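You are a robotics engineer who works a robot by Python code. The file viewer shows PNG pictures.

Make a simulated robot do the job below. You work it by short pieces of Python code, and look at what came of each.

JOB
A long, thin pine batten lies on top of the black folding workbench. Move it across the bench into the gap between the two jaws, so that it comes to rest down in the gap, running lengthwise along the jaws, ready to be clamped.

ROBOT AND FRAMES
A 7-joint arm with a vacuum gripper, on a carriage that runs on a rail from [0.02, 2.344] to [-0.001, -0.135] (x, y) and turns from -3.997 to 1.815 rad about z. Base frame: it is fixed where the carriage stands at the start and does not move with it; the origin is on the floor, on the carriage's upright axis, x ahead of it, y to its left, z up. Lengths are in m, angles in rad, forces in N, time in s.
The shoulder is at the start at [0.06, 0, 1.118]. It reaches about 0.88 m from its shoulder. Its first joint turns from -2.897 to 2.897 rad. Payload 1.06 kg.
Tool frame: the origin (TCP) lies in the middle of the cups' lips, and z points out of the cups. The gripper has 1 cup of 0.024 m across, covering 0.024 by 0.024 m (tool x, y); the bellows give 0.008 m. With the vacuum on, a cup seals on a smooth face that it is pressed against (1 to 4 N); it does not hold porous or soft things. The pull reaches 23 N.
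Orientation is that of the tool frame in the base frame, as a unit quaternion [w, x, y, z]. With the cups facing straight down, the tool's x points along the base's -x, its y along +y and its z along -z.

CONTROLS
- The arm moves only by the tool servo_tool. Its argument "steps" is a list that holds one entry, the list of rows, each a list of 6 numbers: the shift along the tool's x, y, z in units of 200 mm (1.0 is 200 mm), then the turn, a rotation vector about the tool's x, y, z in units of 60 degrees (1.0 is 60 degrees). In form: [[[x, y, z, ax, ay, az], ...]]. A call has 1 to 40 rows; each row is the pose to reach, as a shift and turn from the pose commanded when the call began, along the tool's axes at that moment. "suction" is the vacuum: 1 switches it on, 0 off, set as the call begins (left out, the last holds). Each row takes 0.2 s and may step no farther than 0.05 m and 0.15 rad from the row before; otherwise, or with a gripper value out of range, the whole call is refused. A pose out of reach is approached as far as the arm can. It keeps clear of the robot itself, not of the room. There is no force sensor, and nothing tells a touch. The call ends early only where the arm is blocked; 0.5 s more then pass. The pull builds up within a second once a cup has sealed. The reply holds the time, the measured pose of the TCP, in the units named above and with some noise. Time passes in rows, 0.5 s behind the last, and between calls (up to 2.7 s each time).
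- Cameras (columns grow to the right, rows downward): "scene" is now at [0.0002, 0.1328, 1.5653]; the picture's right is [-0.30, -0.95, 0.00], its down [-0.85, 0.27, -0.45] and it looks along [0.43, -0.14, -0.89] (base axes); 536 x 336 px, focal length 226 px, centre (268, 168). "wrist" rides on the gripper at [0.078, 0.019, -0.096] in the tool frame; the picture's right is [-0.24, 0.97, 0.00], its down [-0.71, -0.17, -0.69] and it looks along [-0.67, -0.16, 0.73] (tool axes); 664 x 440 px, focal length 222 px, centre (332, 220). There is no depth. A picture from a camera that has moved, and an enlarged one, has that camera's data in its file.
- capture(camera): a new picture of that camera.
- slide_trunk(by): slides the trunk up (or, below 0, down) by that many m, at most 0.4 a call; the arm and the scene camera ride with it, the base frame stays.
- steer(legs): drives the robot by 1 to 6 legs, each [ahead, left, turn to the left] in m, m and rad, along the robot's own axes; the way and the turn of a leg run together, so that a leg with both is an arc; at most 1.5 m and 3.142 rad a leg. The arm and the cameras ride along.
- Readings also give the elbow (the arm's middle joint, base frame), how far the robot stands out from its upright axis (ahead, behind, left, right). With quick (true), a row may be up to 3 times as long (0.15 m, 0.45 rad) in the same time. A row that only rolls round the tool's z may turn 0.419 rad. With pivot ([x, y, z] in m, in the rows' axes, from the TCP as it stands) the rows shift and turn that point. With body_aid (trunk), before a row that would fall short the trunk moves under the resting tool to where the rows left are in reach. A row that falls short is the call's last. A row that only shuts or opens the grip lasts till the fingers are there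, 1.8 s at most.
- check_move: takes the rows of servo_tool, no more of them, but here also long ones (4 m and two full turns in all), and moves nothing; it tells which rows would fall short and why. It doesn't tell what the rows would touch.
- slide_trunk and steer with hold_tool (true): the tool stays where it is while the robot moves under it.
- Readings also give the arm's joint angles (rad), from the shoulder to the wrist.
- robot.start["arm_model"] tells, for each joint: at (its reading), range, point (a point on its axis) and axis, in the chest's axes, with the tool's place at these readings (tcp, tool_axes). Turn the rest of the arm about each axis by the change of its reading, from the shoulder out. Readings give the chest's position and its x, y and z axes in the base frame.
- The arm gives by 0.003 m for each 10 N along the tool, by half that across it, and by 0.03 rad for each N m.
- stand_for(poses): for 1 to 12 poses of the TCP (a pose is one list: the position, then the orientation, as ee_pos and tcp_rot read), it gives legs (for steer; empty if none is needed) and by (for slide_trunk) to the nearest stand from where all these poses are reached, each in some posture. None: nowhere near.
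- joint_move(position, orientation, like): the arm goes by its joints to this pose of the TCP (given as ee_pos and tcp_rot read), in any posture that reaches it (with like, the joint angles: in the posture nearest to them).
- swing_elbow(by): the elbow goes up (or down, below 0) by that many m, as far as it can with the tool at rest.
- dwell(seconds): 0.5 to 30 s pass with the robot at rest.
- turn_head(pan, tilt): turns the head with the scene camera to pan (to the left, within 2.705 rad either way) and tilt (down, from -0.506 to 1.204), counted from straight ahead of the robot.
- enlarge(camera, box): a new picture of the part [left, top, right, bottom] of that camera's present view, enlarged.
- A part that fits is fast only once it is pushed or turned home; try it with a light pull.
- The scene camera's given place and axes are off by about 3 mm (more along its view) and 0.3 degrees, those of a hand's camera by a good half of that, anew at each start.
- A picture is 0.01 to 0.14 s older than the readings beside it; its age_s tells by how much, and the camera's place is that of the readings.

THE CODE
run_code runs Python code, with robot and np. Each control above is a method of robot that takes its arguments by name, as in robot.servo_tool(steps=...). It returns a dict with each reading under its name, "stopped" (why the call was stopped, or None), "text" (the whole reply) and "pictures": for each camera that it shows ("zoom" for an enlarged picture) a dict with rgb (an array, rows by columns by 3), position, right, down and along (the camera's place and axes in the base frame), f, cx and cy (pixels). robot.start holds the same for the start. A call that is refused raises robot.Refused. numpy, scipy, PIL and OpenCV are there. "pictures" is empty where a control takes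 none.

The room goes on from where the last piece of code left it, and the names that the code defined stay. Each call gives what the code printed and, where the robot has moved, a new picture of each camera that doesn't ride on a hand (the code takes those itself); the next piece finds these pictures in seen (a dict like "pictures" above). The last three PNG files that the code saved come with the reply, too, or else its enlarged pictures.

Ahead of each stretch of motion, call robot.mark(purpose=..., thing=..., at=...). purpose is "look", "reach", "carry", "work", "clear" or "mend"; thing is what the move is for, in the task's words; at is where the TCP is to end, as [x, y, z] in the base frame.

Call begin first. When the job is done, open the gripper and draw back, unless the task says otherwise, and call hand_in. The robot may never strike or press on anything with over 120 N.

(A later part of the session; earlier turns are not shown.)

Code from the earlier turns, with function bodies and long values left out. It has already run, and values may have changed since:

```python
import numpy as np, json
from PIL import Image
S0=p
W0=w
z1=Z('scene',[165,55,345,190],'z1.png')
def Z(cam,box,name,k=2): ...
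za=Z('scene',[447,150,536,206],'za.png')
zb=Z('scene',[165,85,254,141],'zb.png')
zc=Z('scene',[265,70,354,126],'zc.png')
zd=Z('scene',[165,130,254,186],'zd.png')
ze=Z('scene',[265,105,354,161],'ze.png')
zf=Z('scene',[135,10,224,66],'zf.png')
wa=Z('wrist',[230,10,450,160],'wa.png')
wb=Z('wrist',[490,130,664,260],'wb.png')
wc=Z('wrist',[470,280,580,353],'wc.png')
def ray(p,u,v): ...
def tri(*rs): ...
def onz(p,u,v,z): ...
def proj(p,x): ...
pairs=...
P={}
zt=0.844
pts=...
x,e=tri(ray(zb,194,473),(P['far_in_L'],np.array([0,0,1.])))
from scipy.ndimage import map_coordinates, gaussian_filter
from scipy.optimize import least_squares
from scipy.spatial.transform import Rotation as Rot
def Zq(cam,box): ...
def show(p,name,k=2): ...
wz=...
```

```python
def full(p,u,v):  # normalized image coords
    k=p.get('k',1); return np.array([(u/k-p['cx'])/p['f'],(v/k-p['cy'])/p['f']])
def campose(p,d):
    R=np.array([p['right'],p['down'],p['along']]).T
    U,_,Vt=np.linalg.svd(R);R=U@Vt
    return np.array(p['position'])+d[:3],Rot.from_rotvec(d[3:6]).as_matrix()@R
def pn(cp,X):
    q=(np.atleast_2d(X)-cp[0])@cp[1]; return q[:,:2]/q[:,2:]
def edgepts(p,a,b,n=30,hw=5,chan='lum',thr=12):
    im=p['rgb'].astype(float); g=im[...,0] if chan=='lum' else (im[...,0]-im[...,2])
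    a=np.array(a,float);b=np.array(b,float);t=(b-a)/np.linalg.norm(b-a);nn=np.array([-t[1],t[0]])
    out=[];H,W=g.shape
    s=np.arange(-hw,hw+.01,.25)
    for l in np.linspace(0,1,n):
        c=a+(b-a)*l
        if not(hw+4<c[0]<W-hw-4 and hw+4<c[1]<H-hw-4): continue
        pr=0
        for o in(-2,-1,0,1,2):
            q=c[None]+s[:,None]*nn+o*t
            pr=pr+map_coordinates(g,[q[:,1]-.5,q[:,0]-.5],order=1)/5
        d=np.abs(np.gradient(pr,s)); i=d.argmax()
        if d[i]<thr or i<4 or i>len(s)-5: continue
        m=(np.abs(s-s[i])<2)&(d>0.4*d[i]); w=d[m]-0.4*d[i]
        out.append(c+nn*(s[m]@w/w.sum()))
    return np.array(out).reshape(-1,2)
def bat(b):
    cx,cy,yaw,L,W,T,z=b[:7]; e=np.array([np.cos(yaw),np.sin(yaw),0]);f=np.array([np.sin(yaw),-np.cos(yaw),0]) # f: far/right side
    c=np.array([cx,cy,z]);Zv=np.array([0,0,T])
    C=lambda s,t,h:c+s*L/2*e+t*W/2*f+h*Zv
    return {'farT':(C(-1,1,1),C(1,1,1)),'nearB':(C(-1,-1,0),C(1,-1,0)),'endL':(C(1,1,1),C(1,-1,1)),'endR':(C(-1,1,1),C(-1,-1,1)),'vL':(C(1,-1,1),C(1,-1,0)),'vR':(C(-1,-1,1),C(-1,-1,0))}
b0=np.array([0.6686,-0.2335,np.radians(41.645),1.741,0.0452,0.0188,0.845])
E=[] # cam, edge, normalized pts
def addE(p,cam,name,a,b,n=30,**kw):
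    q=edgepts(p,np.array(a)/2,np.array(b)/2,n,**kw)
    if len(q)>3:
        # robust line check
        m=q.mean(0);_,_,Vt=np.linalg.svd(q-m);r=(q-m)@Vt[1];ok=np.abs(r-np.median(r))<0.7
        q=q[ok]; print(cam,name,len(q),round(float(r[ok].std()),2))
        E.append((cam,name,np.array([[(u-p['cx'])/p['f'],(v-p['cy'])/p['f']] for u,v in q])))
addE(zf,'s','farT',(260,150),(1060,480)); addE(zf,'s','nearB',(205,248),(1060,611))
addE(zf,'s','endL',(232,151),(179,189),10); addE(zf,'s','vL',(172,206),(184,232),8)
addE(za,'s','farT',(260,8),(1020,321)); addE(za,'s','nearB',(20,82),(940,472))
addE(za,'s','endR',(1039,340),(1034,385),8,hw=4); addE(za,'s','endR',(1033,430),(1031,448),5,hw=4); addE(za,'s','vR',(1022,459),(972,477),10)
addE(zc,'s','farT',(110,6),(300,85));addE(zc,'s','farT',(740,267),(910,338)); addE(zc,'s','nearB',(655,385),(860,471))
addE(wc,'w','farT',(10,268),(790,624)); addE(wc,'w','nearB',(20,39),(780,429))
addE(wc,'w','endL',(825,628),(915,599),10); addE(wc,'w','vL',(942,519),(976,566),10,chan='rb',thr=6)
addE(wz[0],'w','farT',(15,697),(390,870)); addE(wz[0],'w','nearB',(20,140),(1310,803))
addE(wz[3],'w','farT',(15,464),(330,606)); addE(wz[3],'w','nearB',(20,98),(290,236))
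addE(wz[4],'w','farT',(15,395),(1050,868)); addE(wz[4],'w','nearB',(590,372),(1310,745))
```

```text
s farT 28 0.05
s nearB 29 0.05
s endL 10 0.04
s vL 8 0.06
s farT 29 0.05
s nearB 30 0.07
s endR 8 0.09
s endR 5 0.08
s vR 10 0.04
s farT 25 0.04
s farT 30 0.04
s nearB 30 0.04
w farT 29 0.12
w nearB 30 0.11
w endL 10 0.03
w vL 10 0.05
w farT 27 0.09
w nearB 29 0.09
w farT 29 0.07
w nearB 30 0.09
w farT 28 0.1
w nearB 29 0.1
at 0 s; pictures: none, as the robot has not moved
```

```python
jp=[k for k in pairs if not k.startswith('b_')]
TCP0=np.array([0.4617,-0.1797,1.056])
# extra scene-only jaw constraints (dark-panel edges: parallel lines), ruler
E2=[]
def addL(p,cam,name,a,b,n=25,**kw):
    n0=len(E); addE(p,cam,name,a,b,n,**kw)
    if len(E)>n0: E2.append(E.pop())
addL(zb,'s','fp',(210,359),(1060,223),hw=4); addL(zc,'s','fp',(10,379),(330,328),hw=4)
addL(zd,'s','np',(230,205),(1060,61),hw=4); addL(ze,'s','np',(15,331),(700,213),hw=4)
addL(wa,'w','np',(370,700),(1310,552),hw=4); addL(wb,'w','fp',(20,438),(1200,303),hw=4)
def res(x,verbose=False):
    cs=campose(S0,x[0:6]);cw=campose(W0,x[6:12]);b=x[12:19];zt=b[6];C={'s':cs,'w':cw}
    r=[x[0:3]/0.003,x[3:6]/np.radians(0.25),x[6:9]/0.0018,x[9:12]/np.radians(0.2)]
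    B=bat(b)
    def lr(cam,A,Bp,q):
        a,c=pn(C[cam],np.array([A,Bp]));t=(c-a)/np.linalg.norm(c-a);nn=np.array([-t[1],t[0]])
        return (q-a)@nn*1350
    for cam,name,q in E:
        e=lr(cam,*B[name],q); r.append(e/(0.25*np.sqrt(len(q)/2)))
        if verbose: print(cam,name,e.mean().round(2),e.std().round(2))
    ja=x[19];ej=np.array([np.cos(ja),np.sin(ja),0])
    for cam,name,q in E2:
        A=np.array([x[20] if name=='fp' else x[21],0,zt]); e=lr(cam,A-0.2*ej,A+0.2*ej,q); r.append(e/(0.3*np.sqrt(len(q)/2)))
        if verbose: print(cam,name,e.mean().round(2),e.std().round(2))
    for i,k in enumerate(jp):
        X=np.array([x[22+2*i],x[23+2*i],zt])
        for cam,o in zip('sw',pairs[k]):
            e=(pn(C[cam],X)[0]-full(*o))*o[0]['f']; r.append(e/0.7)
            if verbose: print(k,cam,e.round(2))
    e=(pn(cs,TCP0)[0]-full(zc,680,232))*1353; r.append(e/2.5)
    if verbose: print('cup s',e)
    e=(pn(cw,TCP0)[0]-full(wz[3],687/2,385/2))*1340; r.append(e/np.array([8,20]))
    if verbose: print('cup w',e)
    r.append([(np.linalg.norm(onzc(cs,zd,421,402,zt)-onzc(cs,ze,643,441,zt))-0.45)/0.001])
    return np.concatenate(r)
def onzc(cp,p,u,v,z):
    d=cp[1]@np.append(full(p,u,v),1); return cp[0]+d*(z-cp[0][2])/d[2]
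x0=np.concatenate([np.zeros(12),b0,[np.radians(84.4),0.66,0.505],np.concatenate([P[k][:2] for k in jp])])
sol=least_squares(res,x0,x_scale=0.001); x=sol.x
res(x,True)
cov=np.linalg.inv(sol.jac.T@sol.jac);sd=np.sqrt(np.diag(cov))
print('cost',sol.cost); print('scene',x[:3],np.degrees(x[3:6]));print('wrist',x[6:9],np.degrees(x[9:12]));print('batten',x[12:19],sd[12:19],np.degrees(x[14]),'jaw',np.degrees(x[19]))
```

```text
s fp 24 0.07
s fp 24 0.06
s np 24 0.05
s np 24 0.05
w np 25 0.04
w fp 25 0.03
s farT -0.11 0.05
s nearB 0.14 0.05
s endL -0.01 0.04
s vL 0.05 0.07
s farT 0.05 0.05
s nearB 0.1 0.07
s endR -0.03 0.1
s endR 0.12 0.08
s vR -0.12 0.05
s farT -0.06 0.05
s farT -0.05 0.04
s nearB 0.15 0.04
w farT 0.11 0.17
w nearB -0.27 0.16
w endL 0.09 0.03
w vL -0.18 0.05
w farT 0.0 0.1
w nearB -0.0 0.09
w farT 0.04 0.07
w nearB 0.03 0.09
w farT -0.06 0.12
w nearB -0.1 0.1
s fp -0.14 0.07
s fp -0.11 0.06
s np -0.0 0.05
s np -0.04 0.05
w np 0.01 0.15
w fp 0.1 0.06
n_dot s [ 0.11 -0.04]
n_dot w [ 0.07 -0.01]
n_tri_apex s [ 0.64 -0.41]
n_tri_apex w [ 0.44 -0.09]
n_tri_r s [ 0.29 -0.  ]
n_tri_r w [0.19 0.03]
n_tri_l s [-0.08  0.26]
n_tri_l w [-0.06  0.1 ]
n_blk s [-0.32 -0.17]
n_blk w [-0.22 -0.1 ]
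f_dot s [0.13 0.66]
f_dot w [0.08 0.54]
f_apex s [0.09 0.51]
f_apex w [0.05 0.38]
f_tl s [-0.56  0.45]
f_tl w [-0.44 -0.04]
f_tr s [-0.11  0.31]
f_tr w [-0.09  0.17]
f_blk s [0.24 0.51]
f_blk w [0.16 0.48]
cup s [ 0.1781 -0.3025]
cup w [ 0.8783 -0.8947]
cost 13.948070041208837
scene [ 0.0026  0.0022 -0.0024] [-0.0485 -0.078   0.3473]
wrist [-0.0007 -0.0006  0.0011] [ 0.076  -0.0982 -0.0915]
batten [ 0.6773 -0.2285  0.7325  1.7481  0.0454  0.0196  0.8408] [0.002  0.0012 0.0026 0.0038 0.0002 0.0001 0.0015] 41.96702214468252 jaw 84.9100092049992
at 0 s; pictures: none, as the robot has not moved
```

```python
XS=x.copy(); cs=campose(S0,XS[0:6]);cw=campose(W0,XS[6:12]); BAT=XS[12:19].copy(); zt=BAT[6]; JA=XS[19]
ej=np.array([np.cos(JA),np.sin(JA),0]); fj=np.array([np.sin(JA),-np.cos(JA),0])
def rayc(cp,p,u,v):
    d=cp[1]@np.append(full(p,u,v),1); return cp[0],d/np.linalg.norm(d)
for n,a in pts.items():
    P[n]=onzc(cs,*a,zt);print(n,P[n],'across %.4f along %.4f'%(P[n]@fj,P[n]@ej))
xb,e=tri(rayc(cs,zb,194,473),(P['far_in_L'],np.array([0,0,1.])));print('jaw bottom',xb,e)
for n,a in {'railL_l':(zb,280,458),'railL_r':(zb,360,445),'railR_l':(zc,458,408),'railR_r':(zc,530,396)}.items():
    q=onzc(cs,*a,zt-0.022);print(n,q,q@fj,q@ej)
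q=onzc(cw,wa,355,812,zt);print('near in R (wrist)',q,q@fj,q@ej)
print('handle L tip',tri(rayc(cs,dict(z1,k=1),85,68),rayc(cw,wb,695,795)))
print('handle L base',tri(rayc(cs,zb,202,66),rayc(cw,wb,785,695)))
S0k=dict(S0,k=3)
for n,(u,v,z) in {'wall corner':(490,262,0),'wall l':(260,260,0),'door R':(895,155,0),'table edge':(228,430,0.72),'table edge2':(200,340,0.72),'table edge3':(190,560,0.72),'hammer':(135,265,0.75),'hammerhead':(185,380,0.75),'bbq foot':(1330,330,0),'wheel':(1490,545,0.07),'table foot':(412,518,0),'table foot2':(350,785,0)}.items():
    print(n,onzc(cs,S0k,u,v,z))
g1=Z('scene',[400,0,536,130],'g1.png'); g2=Z('scene',[0,70,160,270],'g2.png'); g3=Z('wrist',[0,110,200,330],'g3.png')
```

```text
far_in_L [0.6644 0.3028 0.8408] across 0.6349 along 0.3605
far_out_L [0.8025 0.2902 0.8408] across 0.7736 along 0.3603
far_out_R [ 0.7505 -0.2821  0.8408] across 0.7726 along -0.2144
far_in_mid [ 0.6169 -0.2498  0.8408] across 0.6366 along -0.1941
far_in_mid2 [ 0.6318 -0.0464  0.8408] across 0.6335 along 0.0099
near_in_L [0.5623 0.312  0.8408] across 0.5324 along 0.3606
near_out_L [0.4237 0.3241 0.8408] across 0.3933 along 0.3605
near_in_R [ 0.5104 -0.261   0.8408] across 0.5315 along -0.2147
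near_in_mid [ 0.533  -0.0164  0.8408] across 0.5323 along 0.0309
t5 [0.7708 0.2348 0.8408] across 0.7470 along 0.3023
t30 [ 0.7487 -0.0146  0.8408] across 0.7470 along 0.0518
n50 [0.4466 0.2562 0.8408] across 0.4221 along 0.2948
n5 [ 0.4066 -0.1923  0.8408] across 0.4221 along -0.1555
capfar_out_R [ 0.7498 -0.2952  0.8408] across 0.7730 along -0.2275
capnear_in_R [ 0.5091 -0.2737  0.8408] across 0.5314 along -0.2275
capnear_L [0.5634 0.3257 0.8408] across 0.5323 along 0.3744
jaw bottom [0.6642 0.3034 0.8197] [0.0006, 0.0006]
railL_l [0.6626 0.2751 0.8188] 0.6356035231834742 0.3328332375130837
railL_r [0.6601 0.248  0.8188] 0.6354879811448022 0.30557360211105955
railR_l [ 0.6196 -0.2154  0.8188] 0.6362953904420897 -0.15952767574342017
railR_r [ 0.6173 -0.2424  0.8188] 0.6363255030925123 -0.1866398889601242
near in R (wrist) [ 0.5112 -0.2601  0.8408] 0.5322296792497695 -0.21367511413019388
handle L tip (array([0.887 , 0.2686, 0.8337]), [0.0014, 0.0014])
handle L base (array([0.8396, 0.2745, 0.8319]), [0.0006, 0.0006])
wall corner [ 1.8871  0.5947 -0.    ]
wall l [ 2.1123  1.2929 -0.    ]
door R [ 1.9931 -0.8185  0.    ]
table edge [0.7852 0.786  0.72  ]
table edge2 [0.9815 0.8415 0.72  ]
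table edge3 [0.5781 0.8193 0.72  ]
hammer [1.1487 0.9333 0.75  ]
hammerhead [0.8711 0.8306 0.75  ]
bbq foot [ 0.86   -1.7779  0.    ]
wheel [ 0.1387 -1.6353  0.07  ]
table foot [1.0262 0.871  0.    ]
table foot2 [0.4092 1.0255 0.    ]
g1.png (336, 536, 3) 582.9 -156.7 434.2
g2.png (336, 536, 3) 378.9 450.2 164.6
g3.png (440, 664, 3) 443.8 664.0 220.0
at 0 s; pictures: g1.png, g2.png, g3.png
```

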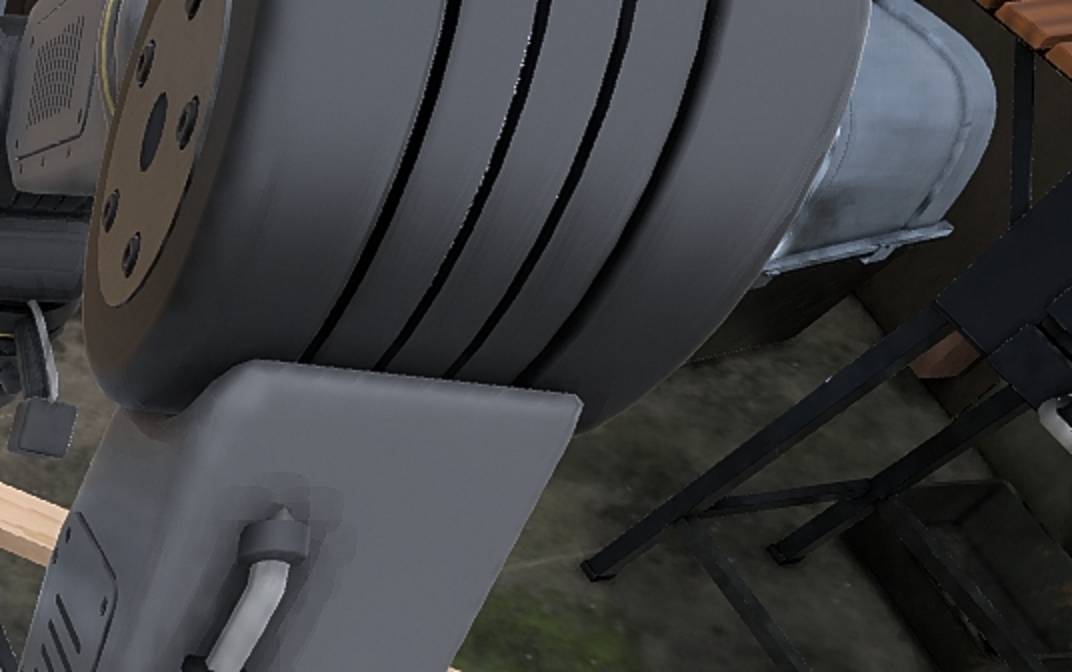

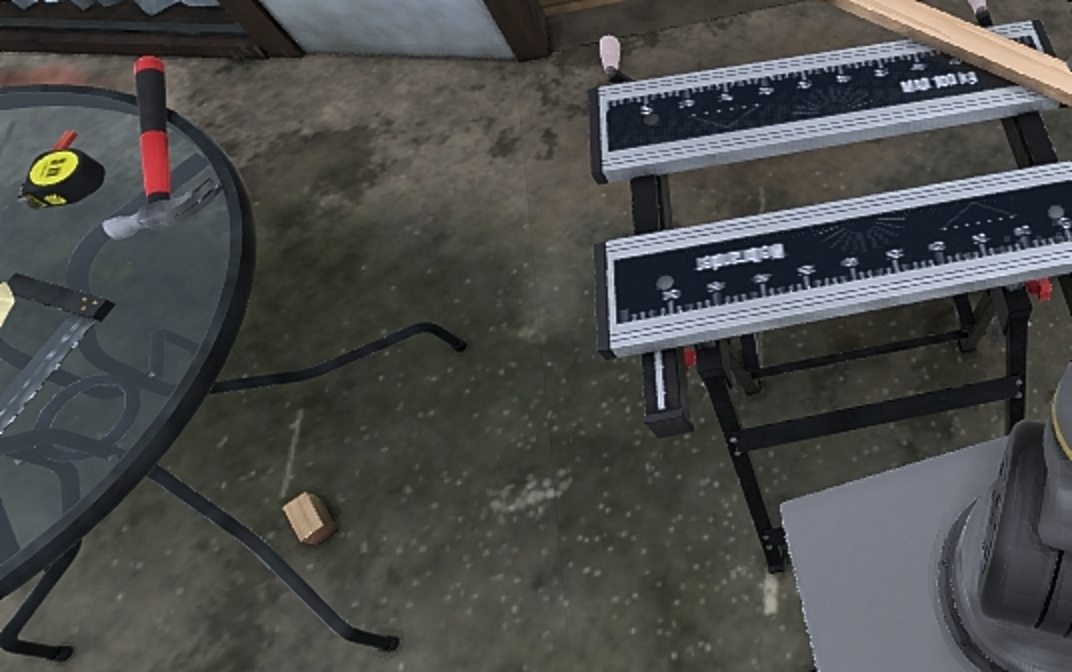

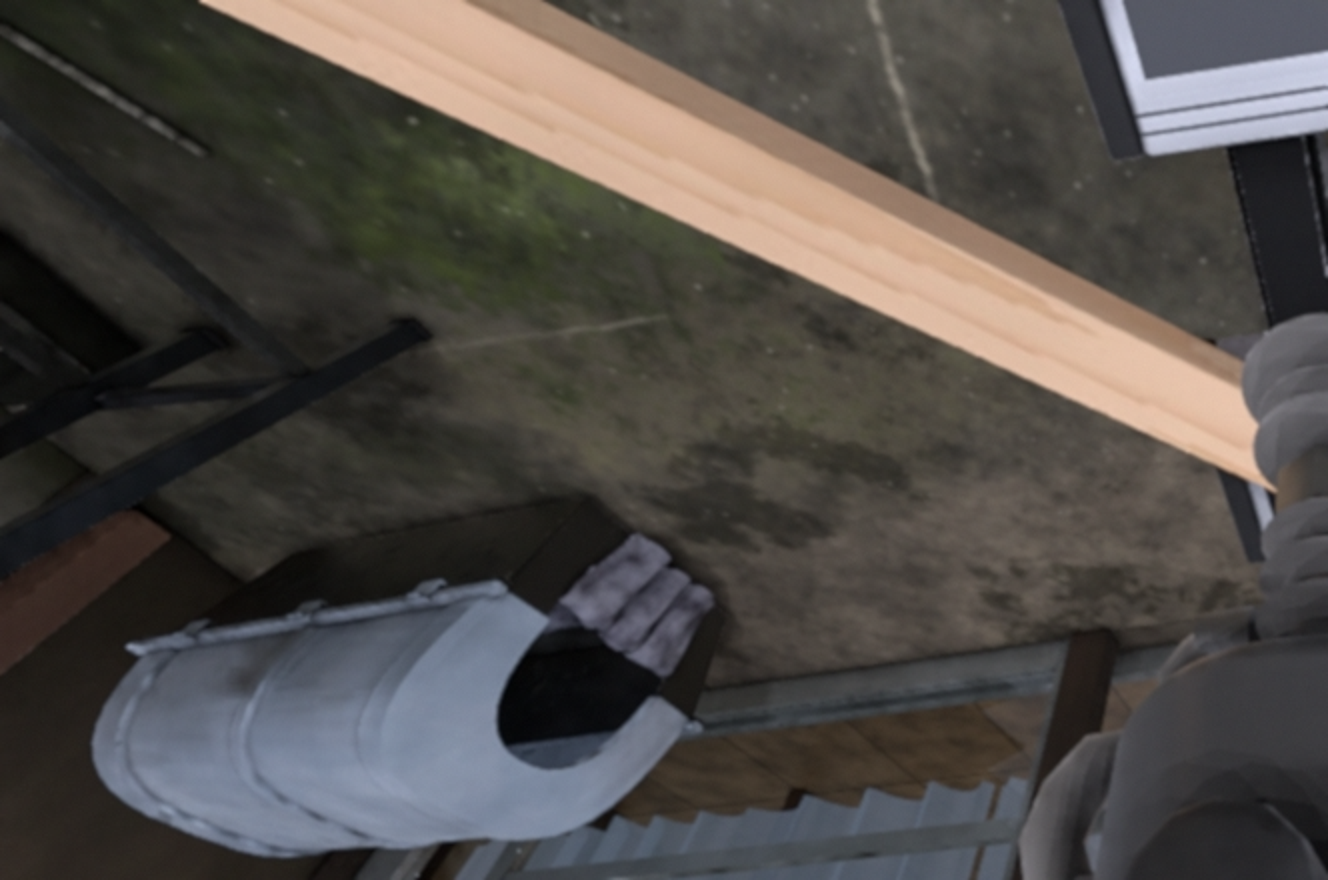

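```python
rim=[(30,86),(110,91),(180,113),(225,152),(249,203),(256,250),(248,310),(222,380),(175,455),(100,528),(20,585)]
f1=onzc(cs,g2,462,347,0.005);f2=onzc(cs,g2,392,645,0.005);print(f1,f2,onzc(cs,g2,65,655,0.005))
m=(f1+f2)/2;d=f1-f2;cen=m+np.array([-d[1],d[0],0])/2;print('centre from feet',cen)
for z in(0.65,0.70,0.75,0.8):
    Q=np.array([onzc(cs,g2,u,v,z)[:2] for u,v in rim]);A=np.c_[2*Q,np.ones(len(Q))];s=np.linalg.lstsq(A,(Q**2).sum(1),rcond=None)[0]
    print(z,s[:2],np.sqrt(s[2]+s[:2]@s[:2]))
CB=np.array([BAT[0],BAT[1],BAT[6]+BAT[5]]); YB=BAT[2]
CG=0.5835*fj+0.073*ej; CG[2]=0.8195+BAT[5]; print(CB,CG)
import cv2
im=cv2.resize(S0['rgb'],None,fx=3,fy=3,interpolation=cv2.INTER_CUBIC).copy()
for s in np.linspace(0,1,9):
    c=CB+(CG-CB)*s;c[2]=0.90;th=YB+(JA-YB)*s;e=np.array([np.cos(th),np.sin(th),0])*0.874
    a,b=(pn(cs,np.array([c+e,c-e]))*225.5+[268,168])*3
    cv2.line(im,tuple(int(v) for v in a),tuple(int(v) for v in b),(0,255,0),1)
Image.fromarray(im).save('sweep.png')
def Rq(q): return Rot.from_quat([q[1],q[2],q[3],q[0]])
def qR(R): q=R.as_quat(); return [q[3],q[0],q[1],q[2]]
RD=Rq([0,0,1,0])
def Ryaw(a): return Rot.from_rotvec([0,0,a])*RD
def rows(p0,R0,poses):
    out=[]
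    for p,R in poses:
        out.append(list(R0.inv().apply(np.array(p)-p0)/0.2)+list((R0.inv()*R).as_rotvec()/np.radians(60)))
    return [[[float(v) for v in r] for r in out]]
p0=np.array([0.462,-0.1798,1.056])
for y0 in (0,-0.4,-0.75):
    ps=[(CB+[0,0,.04],Ryaw(y0)),(CB,Ryaw(y0)),(CB+[0,0,.05],Ryaw(y0)),(CG+[0,0,.07],Ryaw(y0+JA-YB)),(CG,Ryaw(y0+JA-YB))]
    print(robot.check_move(steps=rows(p0,RD,ps))['text'])
```

```text
[1.0169 0.8673 0.005 ] [0.4059 1.0224 0.005 ] [0.5707 1.6133 0.005 ]
centre from feet [0.7889 1.2504 0.005 ]
0.65 [0.8237 1.3048] 0.46924636928930374
0.7 [0.7788 1.2407] 0.44354423059002573
0.75 [0.7338 1.1767] 0.4178420918907469
0.8 [0.6888 1.1126] 0.392139953191468
[ 0.6773 -0.2285  0.8603] [0.5877 0.0209 0.8391]
every row is in reach
every row is in reach
every row is in reach
at 0 s; pictures: scene, sweep.png
```

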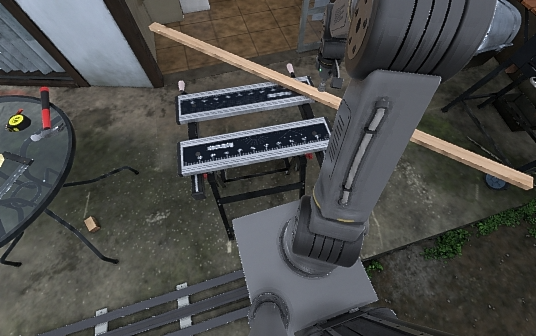

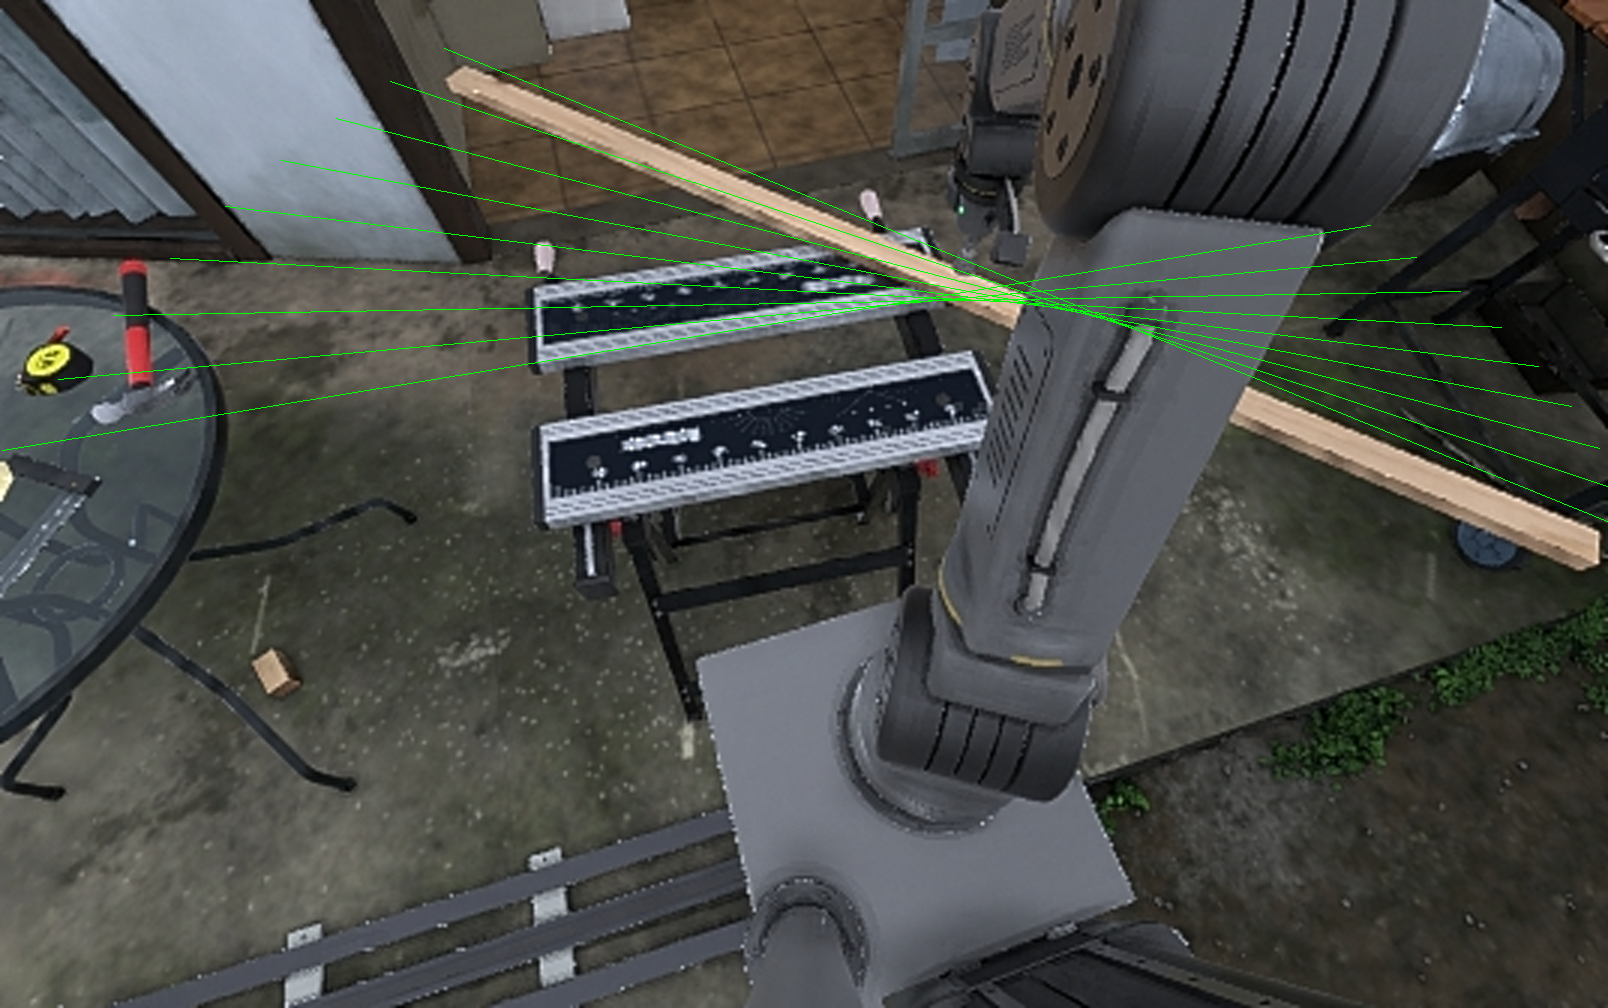

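```python
def mj(s): return 10*s**3-15*s**4+6*s**5
def sm(s): return 3*s**2-2*s**3
cmd={'p':np.array([0.4617,-0.1797,1.056]),'R':RD}
def go(poses,**kw):
    r=robot.servo_tool(steps=rows(cmd['p'],cmd['R'],poses),**kw)
    cmd['p']=np.array(poses[-1][0],float);cmd['R']=poses[-1][1]
    print(r['text']); print('cmd',cmd['p'],'stopped',r['stopped'])
    return r
Y0=np.radians(-34.4)
A=cmd['p'].copy();D=CB+[0,0,0.03];Cc=np.array([D[0],D[1],1.0])
ps=[]
N=11
for i in range(1,N+1):
    s=sm(i/N); p=(1-s)**2*A+2*s*(1-s)*Cc+s*s*D
    ps.append((p,Ryaw(Y0*s)))
print(np.linalg.norm(np.diff(np.array([A]+[p for p,_ in ps]),axis=0),axis=1))
robot.mark(purpose='reach',thing='pine batten',at=[float(v) for v in CB])
r=go(ps)
W1=dict(robot.capture(camera='wrist')['pictures']['wrist']); show(W1,'w1.png')
```

```text
[0.0105 0.0277 0.0384 0.0428 0.0419 0.0376 0.0318 0.0261 0.0204 0.0137
 0.0051]
time_s: 2.6
ee_pos: [0.6779, -0.2284, 0.8909]
tcp_rot: [0.001, 0.294, 0.956, 0.001]
joint angles: [0.356, 1.227, 0.002, 0.757, 0.002, 1.154, 0.243]
elbow: [0.3612, -0.1132, 1.1939]
joints allow a turn about the tool's z of: [2.967, -3.491]
trunk travel left (down, up): [-0.525, 0.065]
robot x, y, heading: [-0.0025, -0.0002, -0.002]
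stands out: [0.727, 0.223, 2.555, 0.346]
chest position: [0.0007, -0.0003, 1.1177]
chest axes: [[1.0, 0.0, -0.0001], [0.0, 1.0, 0.0001], [0.0001, -0.0001, 1.0]]
head pan, tilt: [-0.307, 1.1]
cmd [ 0.6773 -0.2285  0.8903] stopped None
at 3 s; pictures: scene, w1.png
```

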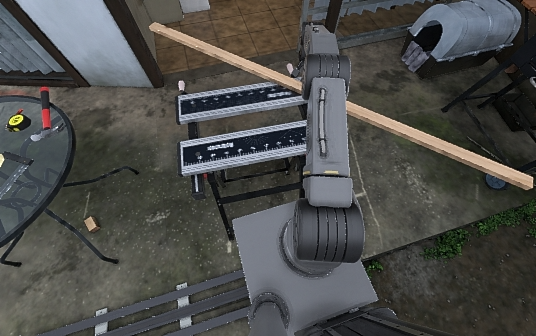

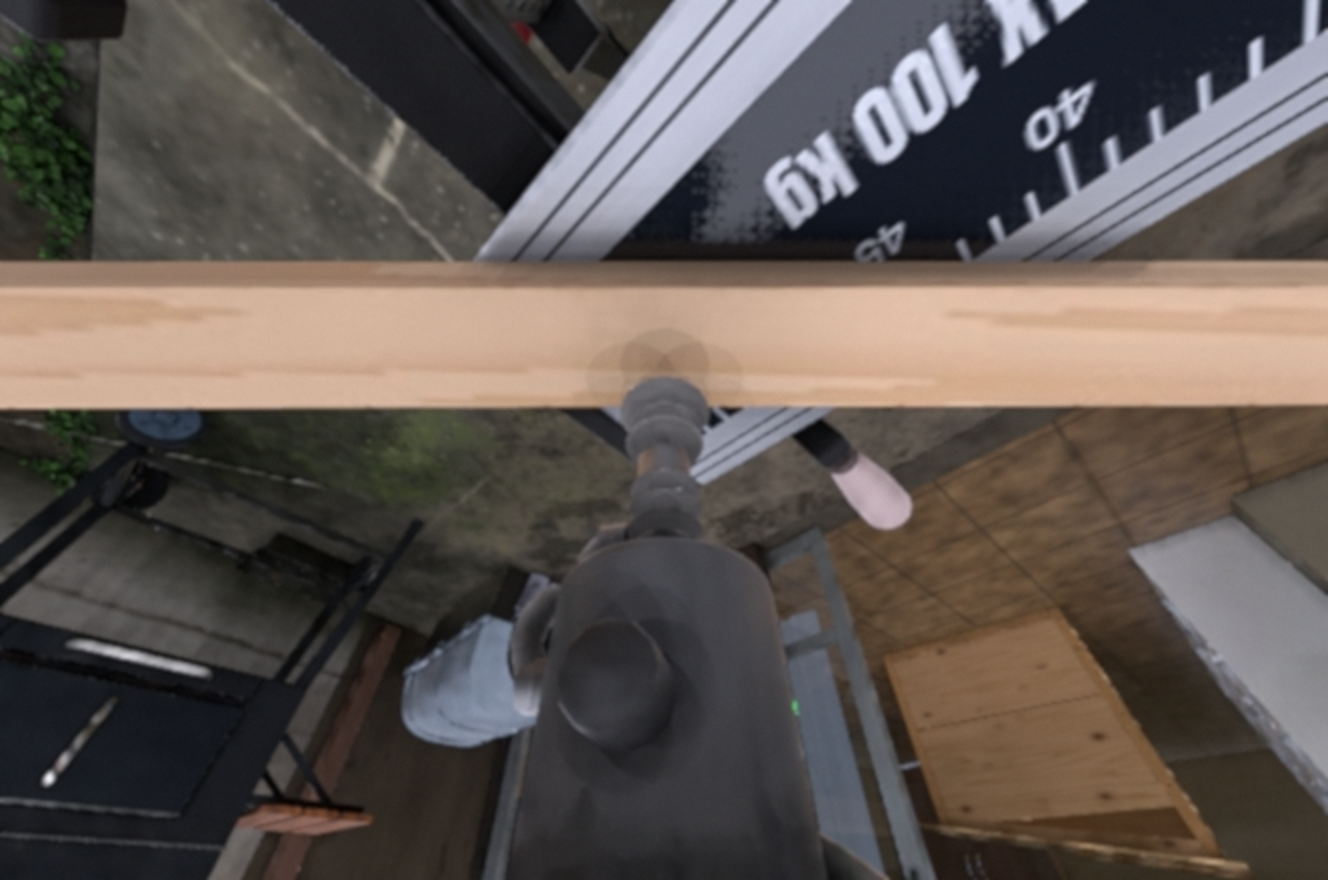

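```python
def wcorr(p):  # apply the wrist mount error found at the start, in camera axes
    R0=campose(W0,np.zeros(6))[1]; R1=campose(p,np.zeros(6))[1]
    M=R1@R0.T
    return campose(p,np.concatenate([M@XS[6:9],M@XS[9:12]]))
c1=wcorr(W1); W1k=dict(W1,k=2)
eb=np.array([np.cos(YB),np.sin(YB),0]);fb=np.array([np.sin(YB),-np.cos(YB),0])
def rel(q): d=q-CB; return np.array([d@eb,d@fb,d[2]])
wq=Z('wrist',[280,110,500,256],'wq.png')
for u in (150,450,900,1200):
    a=edgepts(W1,(u/2-20,203.5),(u/2+20,203.5),5,hw=4).mean(0); b=edgepts(W1,(u/2-20,130.5),(u/2+20,130.5),5,hw=4,chan='rb',thr=4).mean(0)
    print(u,'far top',rel(onzc(c1,W1,*a,CB[2])),'near bottom',rel(onzc(c1,W1,*b,zt)))
# shared marks
print('tick40 tip  start-wrist',rel(onzc(cw,wz[4],541/2,171/2,zt)),' scene',rel(onzc(cs,zc,98,222,zt)),' now',rel(onzc(c1,W1k,1061,145,zt)))
print('grain tip start-wrist',rel(onzc(cw,wz[4],225/2,438/2,CB[2])),' scene',rel(onzc(cs,zc,232,84,CB[2])),' now',rel(onzc(c1,W1k,938,383,CB[2])))
print('corner scene',rel(P['far_out_R']),'now',rel(onzc(c1,W1k,697,484,zt)))
print('cup now px',pn(c1,np.array(r['ee_pos']))*221.9+[332,220], 'centre px',pn(c1,CB)*221.9+[332,220])
```

```text
wq.png (440, 664, 3) 668.7 157.2 331.5
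150 far top [-0.1902  0.0246  0.    ] near bottom [-0.1695 -0.0223 -0.0196]
450 far top [-0.0792  0.0243  0.    ] near bottom [-0.0707 -0.0222 -0.0196]
900 far top [0.0883 0.0242 0.    ] near bottom [ 0.0789 -0.0223 -0.0196]
1200 far top [0.2008 0.0241 0.    ] near bottom [ 0.1794 -0.0224 -0.0196]
tick40 tip  start-wrist [ 0.1115 -0.0555 -0.0196]  scene [ 0.1127 -0.0556 -0.0196]  now [ 0.1125 -0.055  -0.0196]
grain tip start-wrist [0.0963 0.0114 0.    ]  scene [0.0954 0.0117 0.    ]  now [0.0979 0.0133 0.    ]
corner scene [ 0.0186  0.0888 -0.0196] now [ 0.0172  0.0901 -0.0196]
cup now px [[332.7583 205.0615]] centre px [[331.6591 175.5107]]
at 3 s; pictures: wq.png
```

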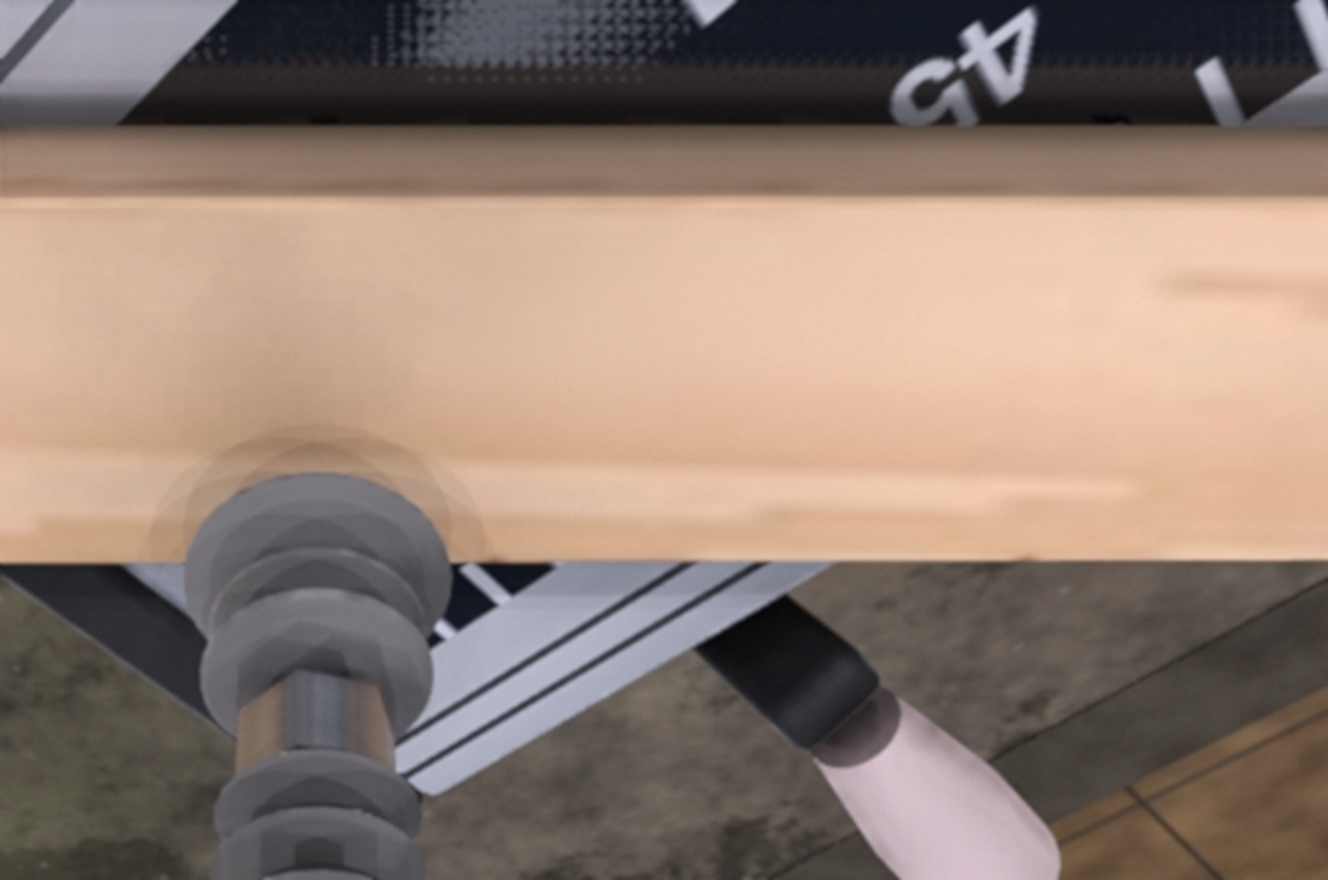

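```python
G=CB+np.array([-0.0003,-0.0002,-0.004])
A=cmd['p'].copy();N=6
ps=[(A+(G-A)*sm(i/N),Ryaw(Y0)) for i in range(1,N+1)]
robot.mark(purpose='reach',thing='pine batten',at=[float(v) for v in G])
r=go(ps,suction=1)
W2=dict(robot.capture(camera='wrist')['pictures']['wrist']); show(W2,'w2.png')
wq2=Z('wrist',[250,130,416,240],'wq.png')
```

```text
time_s: 4.0
ee_pos: [0.6763, -0.2283, 0.8606]
tcp_rot: [0.001, 0.294, 0.956, 0.001]
joint angles: [0.356, 1.285, 0.0, 0.738, 0.002, 1.117, 0.241]
elbow: [0.3694, -0.1136, 1.1738]
joints allow a turn about the tool's z of: [2.967, -3.491]
trunk travel left (down, up): [-0.525, 0.065]
robot x, y, heading: [-0.0025, -0.0002, -0.002]
stands out: [0.726, 0.223, 2.555, 0.347]
chest position: [-0.0021, -0.0001, 1.1184]
chest axes: [[1.0, 0.0, 0.0009], [0.0, 1.0, -0.0003], [-0.0009, 0.0003, 1.0]]
head pan, tilt: [-0.307, 1.1]
cmd [ 0.677  -0.2287  0.8563] stopped None
wq.png (440, 664, 3) 887.6 328.0 360.0
at 4 s; pictures: scene, w2.png, wq.png
```

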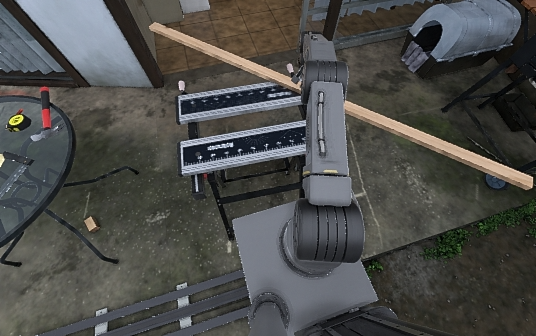

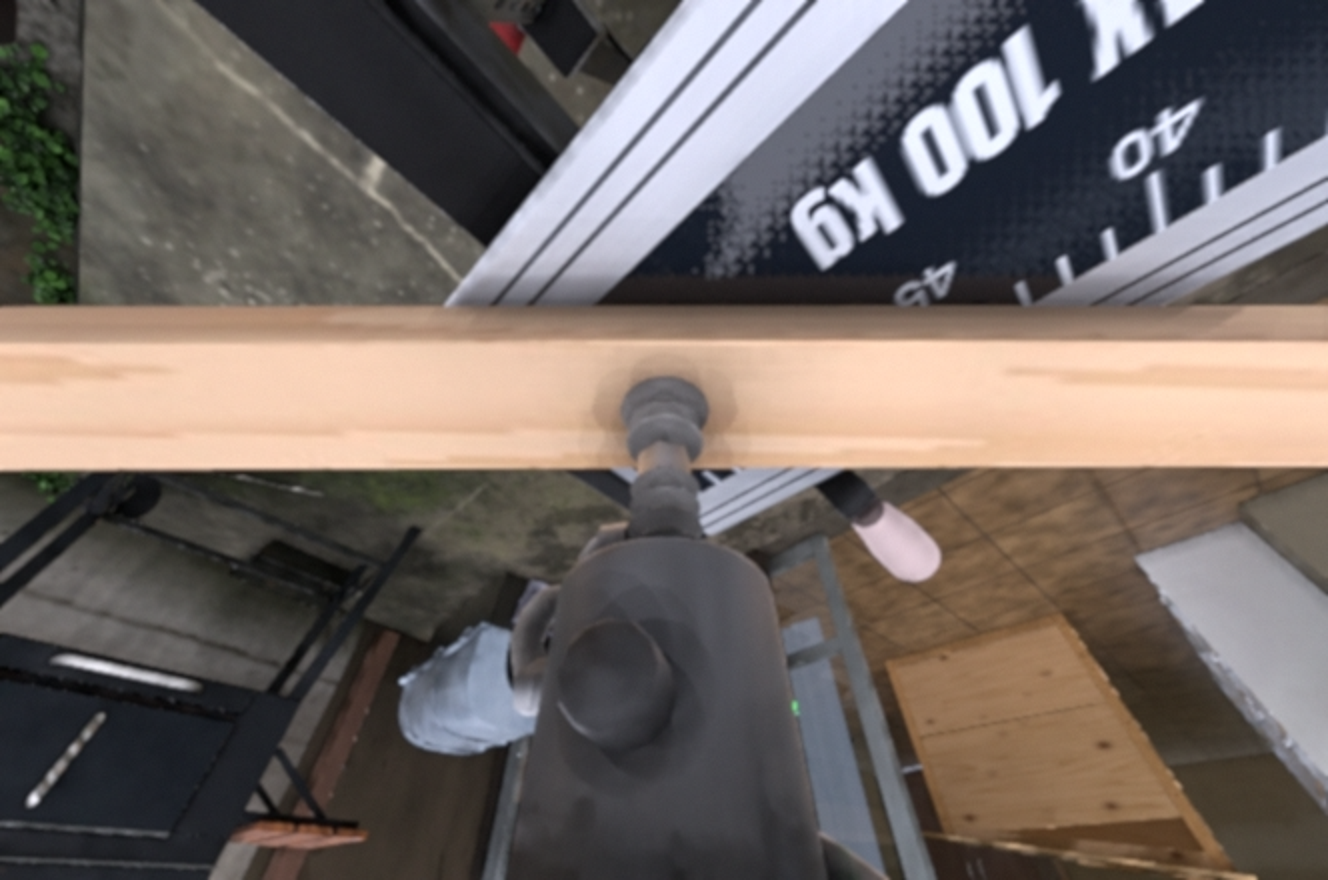

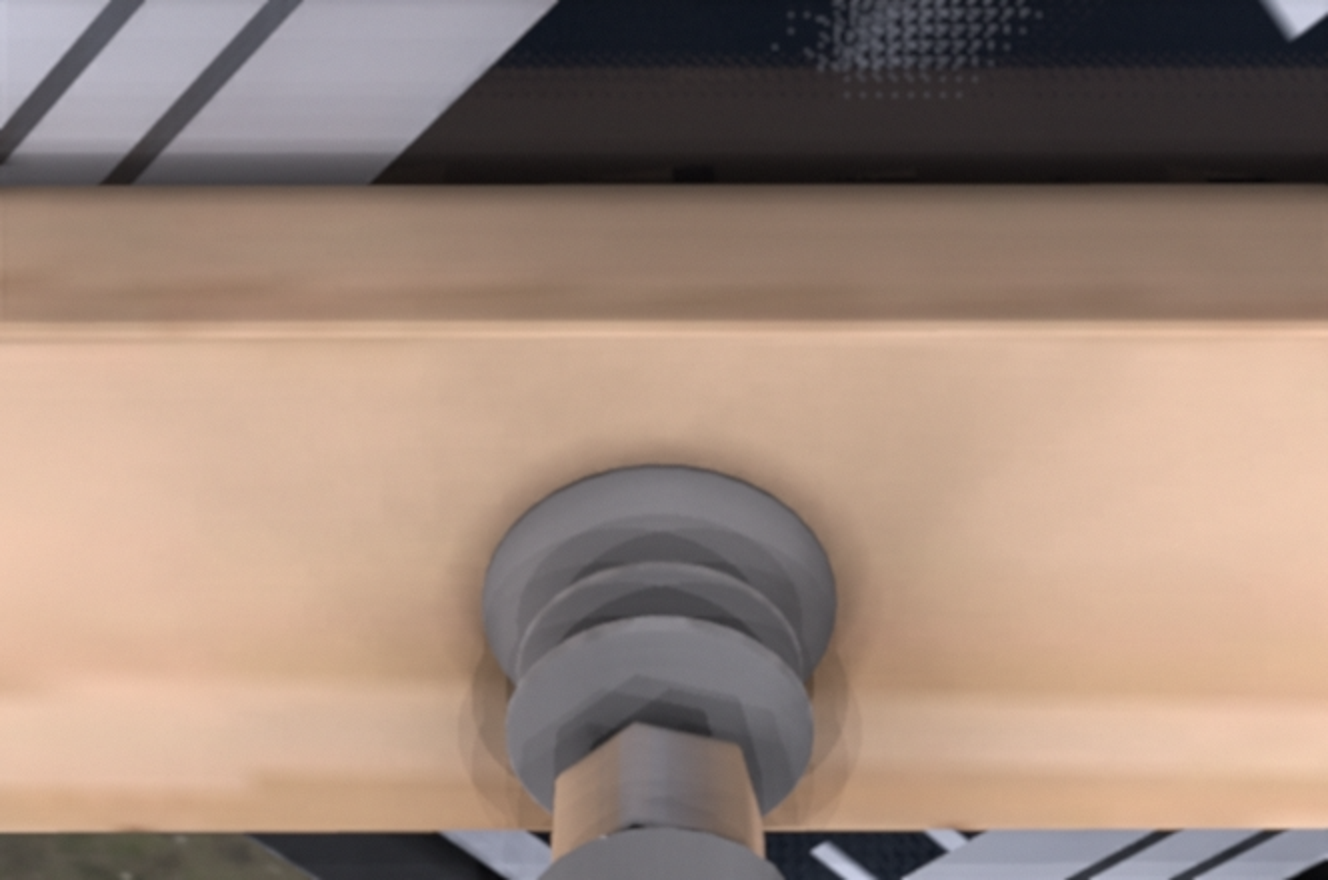

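```python
A=cmd['p'].copy();U=np.array([A[0],A[1],0.902]);N=11
ps=[(A+(U-A)*mj(i/N),Ryaw(Y0)) for i in range(1,N+1)]
robot.mark(purpose='carry',thing='pine batten',at=[float(v) for v in CG])
r=go(ps,suction=1)
W3=dict(robot.capture(camera='wrist')['pictures']['wrist']); show(W3,'w3.png')
S3=dict(robot.capture(camera='scene')['pictures']['scene']); show(S3,'s3.png',3)
```

```text
time_s: 6.4
ee_pos: [0.6767, -0.2279, 0.9024]
tcp_rot: [0.0, 0.294, 0.956, 0.001]
joint angles: [0.354, 1.204, -0.002, 0.768, 0.003, 1.168, 0.241]
elbow: [0.3623, -0.1133, 1.2055]
joints allow a turn about the tool's z of: [2.967, -3.491]
trunk travel left (down, up): [-0.525, 0.065]
robot x, y, heading: [-0.0025, -0.0002, -0.002]
stands out: [0.726, 0.223, 2.555, 0.346]
chest position: [0.0001, -0.0001, 1.1182]
chest axes: [[1.0, 0.0, -0.0005], [0.0, 1.0, 0.0001], [0.0005, -0.0001, 1.0]]
head pan, tilt: [-0.307, 1.1]
cmd [ 0.677  -0.2287  0.902 ] stopped None
at 6 s; pictures: scene, w3.png, s3.png
```

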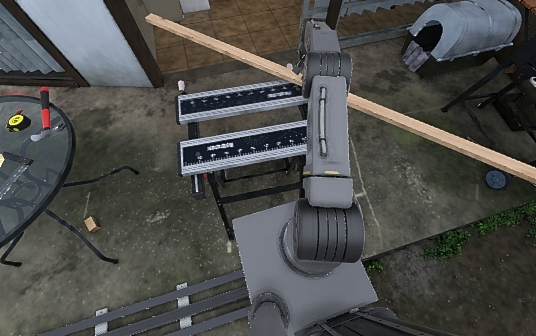

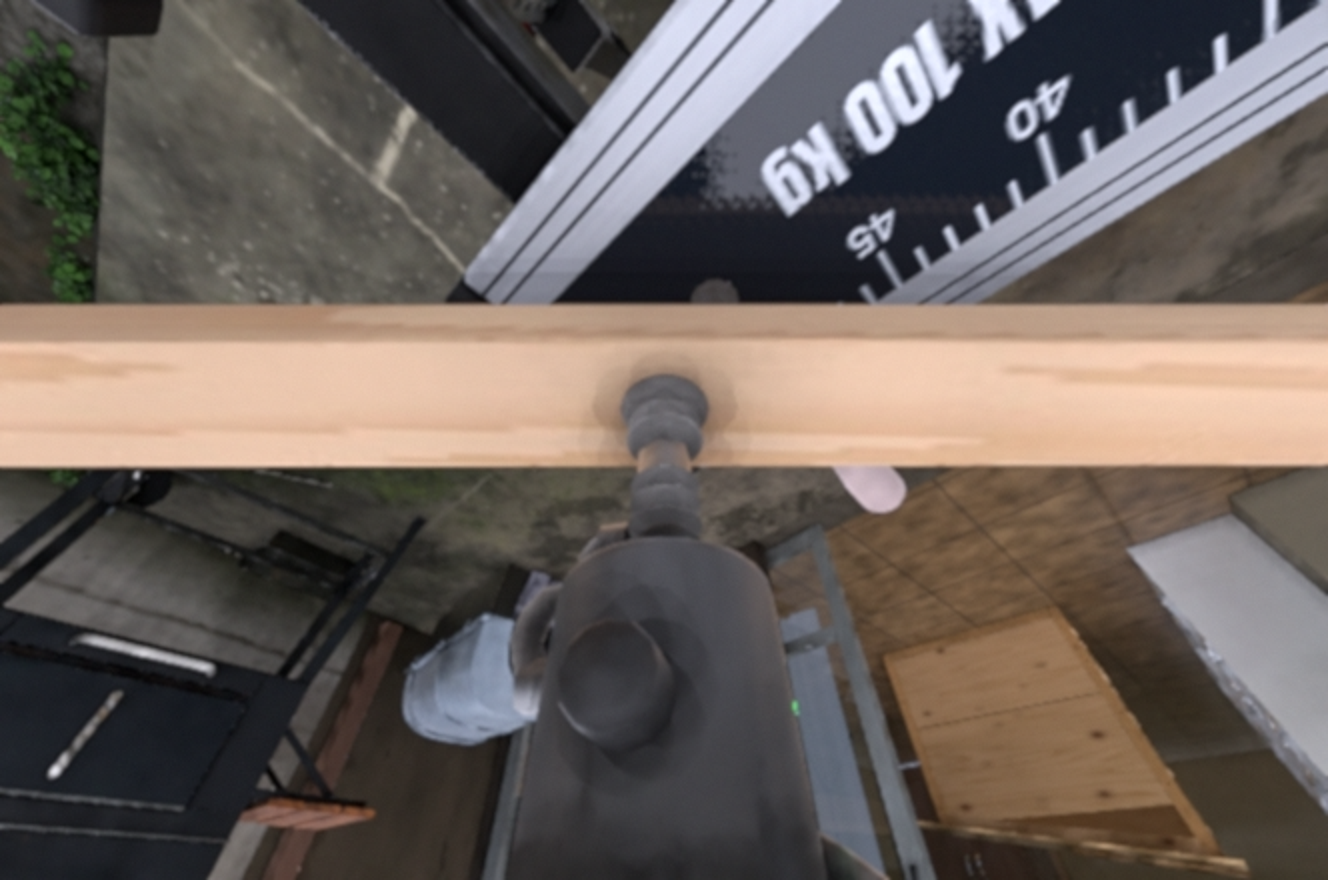

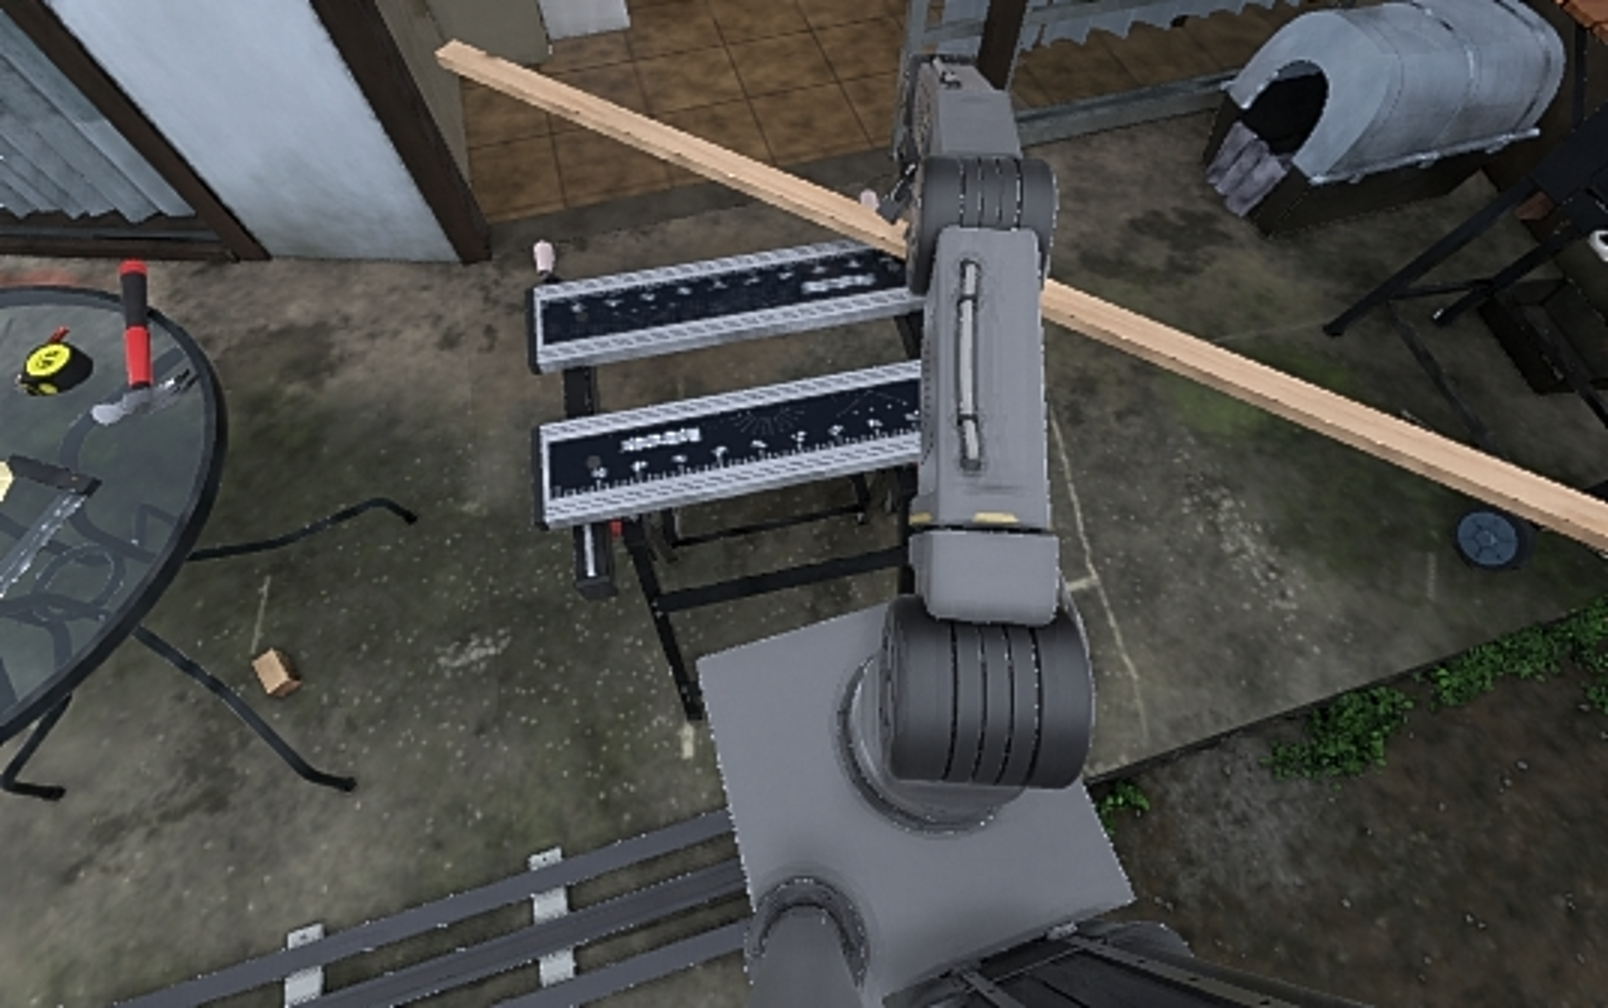

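```python
A=cmd['p'].copy();B=np.array([CG[0],CG[1],0.882]);Y1=Y0+(JA-YB);N=32
ps=[]
for i in range(1,N+1):
    t=i/N;s=mj(t);p=A+(B-A)*s;p[2]=A[2]+(B[2]-A[2])*sm(max(0,(t-0.65)/0.35))
    ps.append((p,Ryaw(Y0+(Y1-Y0)*s)))
robot.mark(purpose='carry',thing='pine batten',at=[float(v) for v in CG])
r=go(ps,suction=1)
W4=dict(robot.capture(camera='wrist')['pictures']['wrist']); show(W4,'w4.png')
S4=dict(robot.capture(camera='scene')['pictures']['scene']); show(S4,'s4.png',3)
```

```text
time_s: 12.9
ee_pos: [0.5876, 0.0216, 0.8832]
tcp_rot: [-0.001, -0.075, 0.997, 0.0]
joint angles: [0.063, 0.833, 0.141, 1.588, -0.157, 0.735, 0.002]
elbow: [0.3284, -0.0115, 1.3144]
joints allow a turn about the tool's z of: [3.84, -3.491]
trunk travel left (down, up): [-0.525, 0.065]
robot x, y, heading: [-0.0025, -0.0002, -0.002]
stands out: [0.638, 0.223, 2.555, 0.346]
chest position: [0.0001, -0.0, 1.1182]
chest axes: [[1.0, 0.0, -0.0005], [0.0, 1.0, 0.0], [0.0005, 0.0, 1.0]]
head pan, tilt: [-0.307, 1.1]
cmd [0.5877 0.0209 0.882 ] stopped None
at 13 s; pictures: scene, w4.png, s4.png
```

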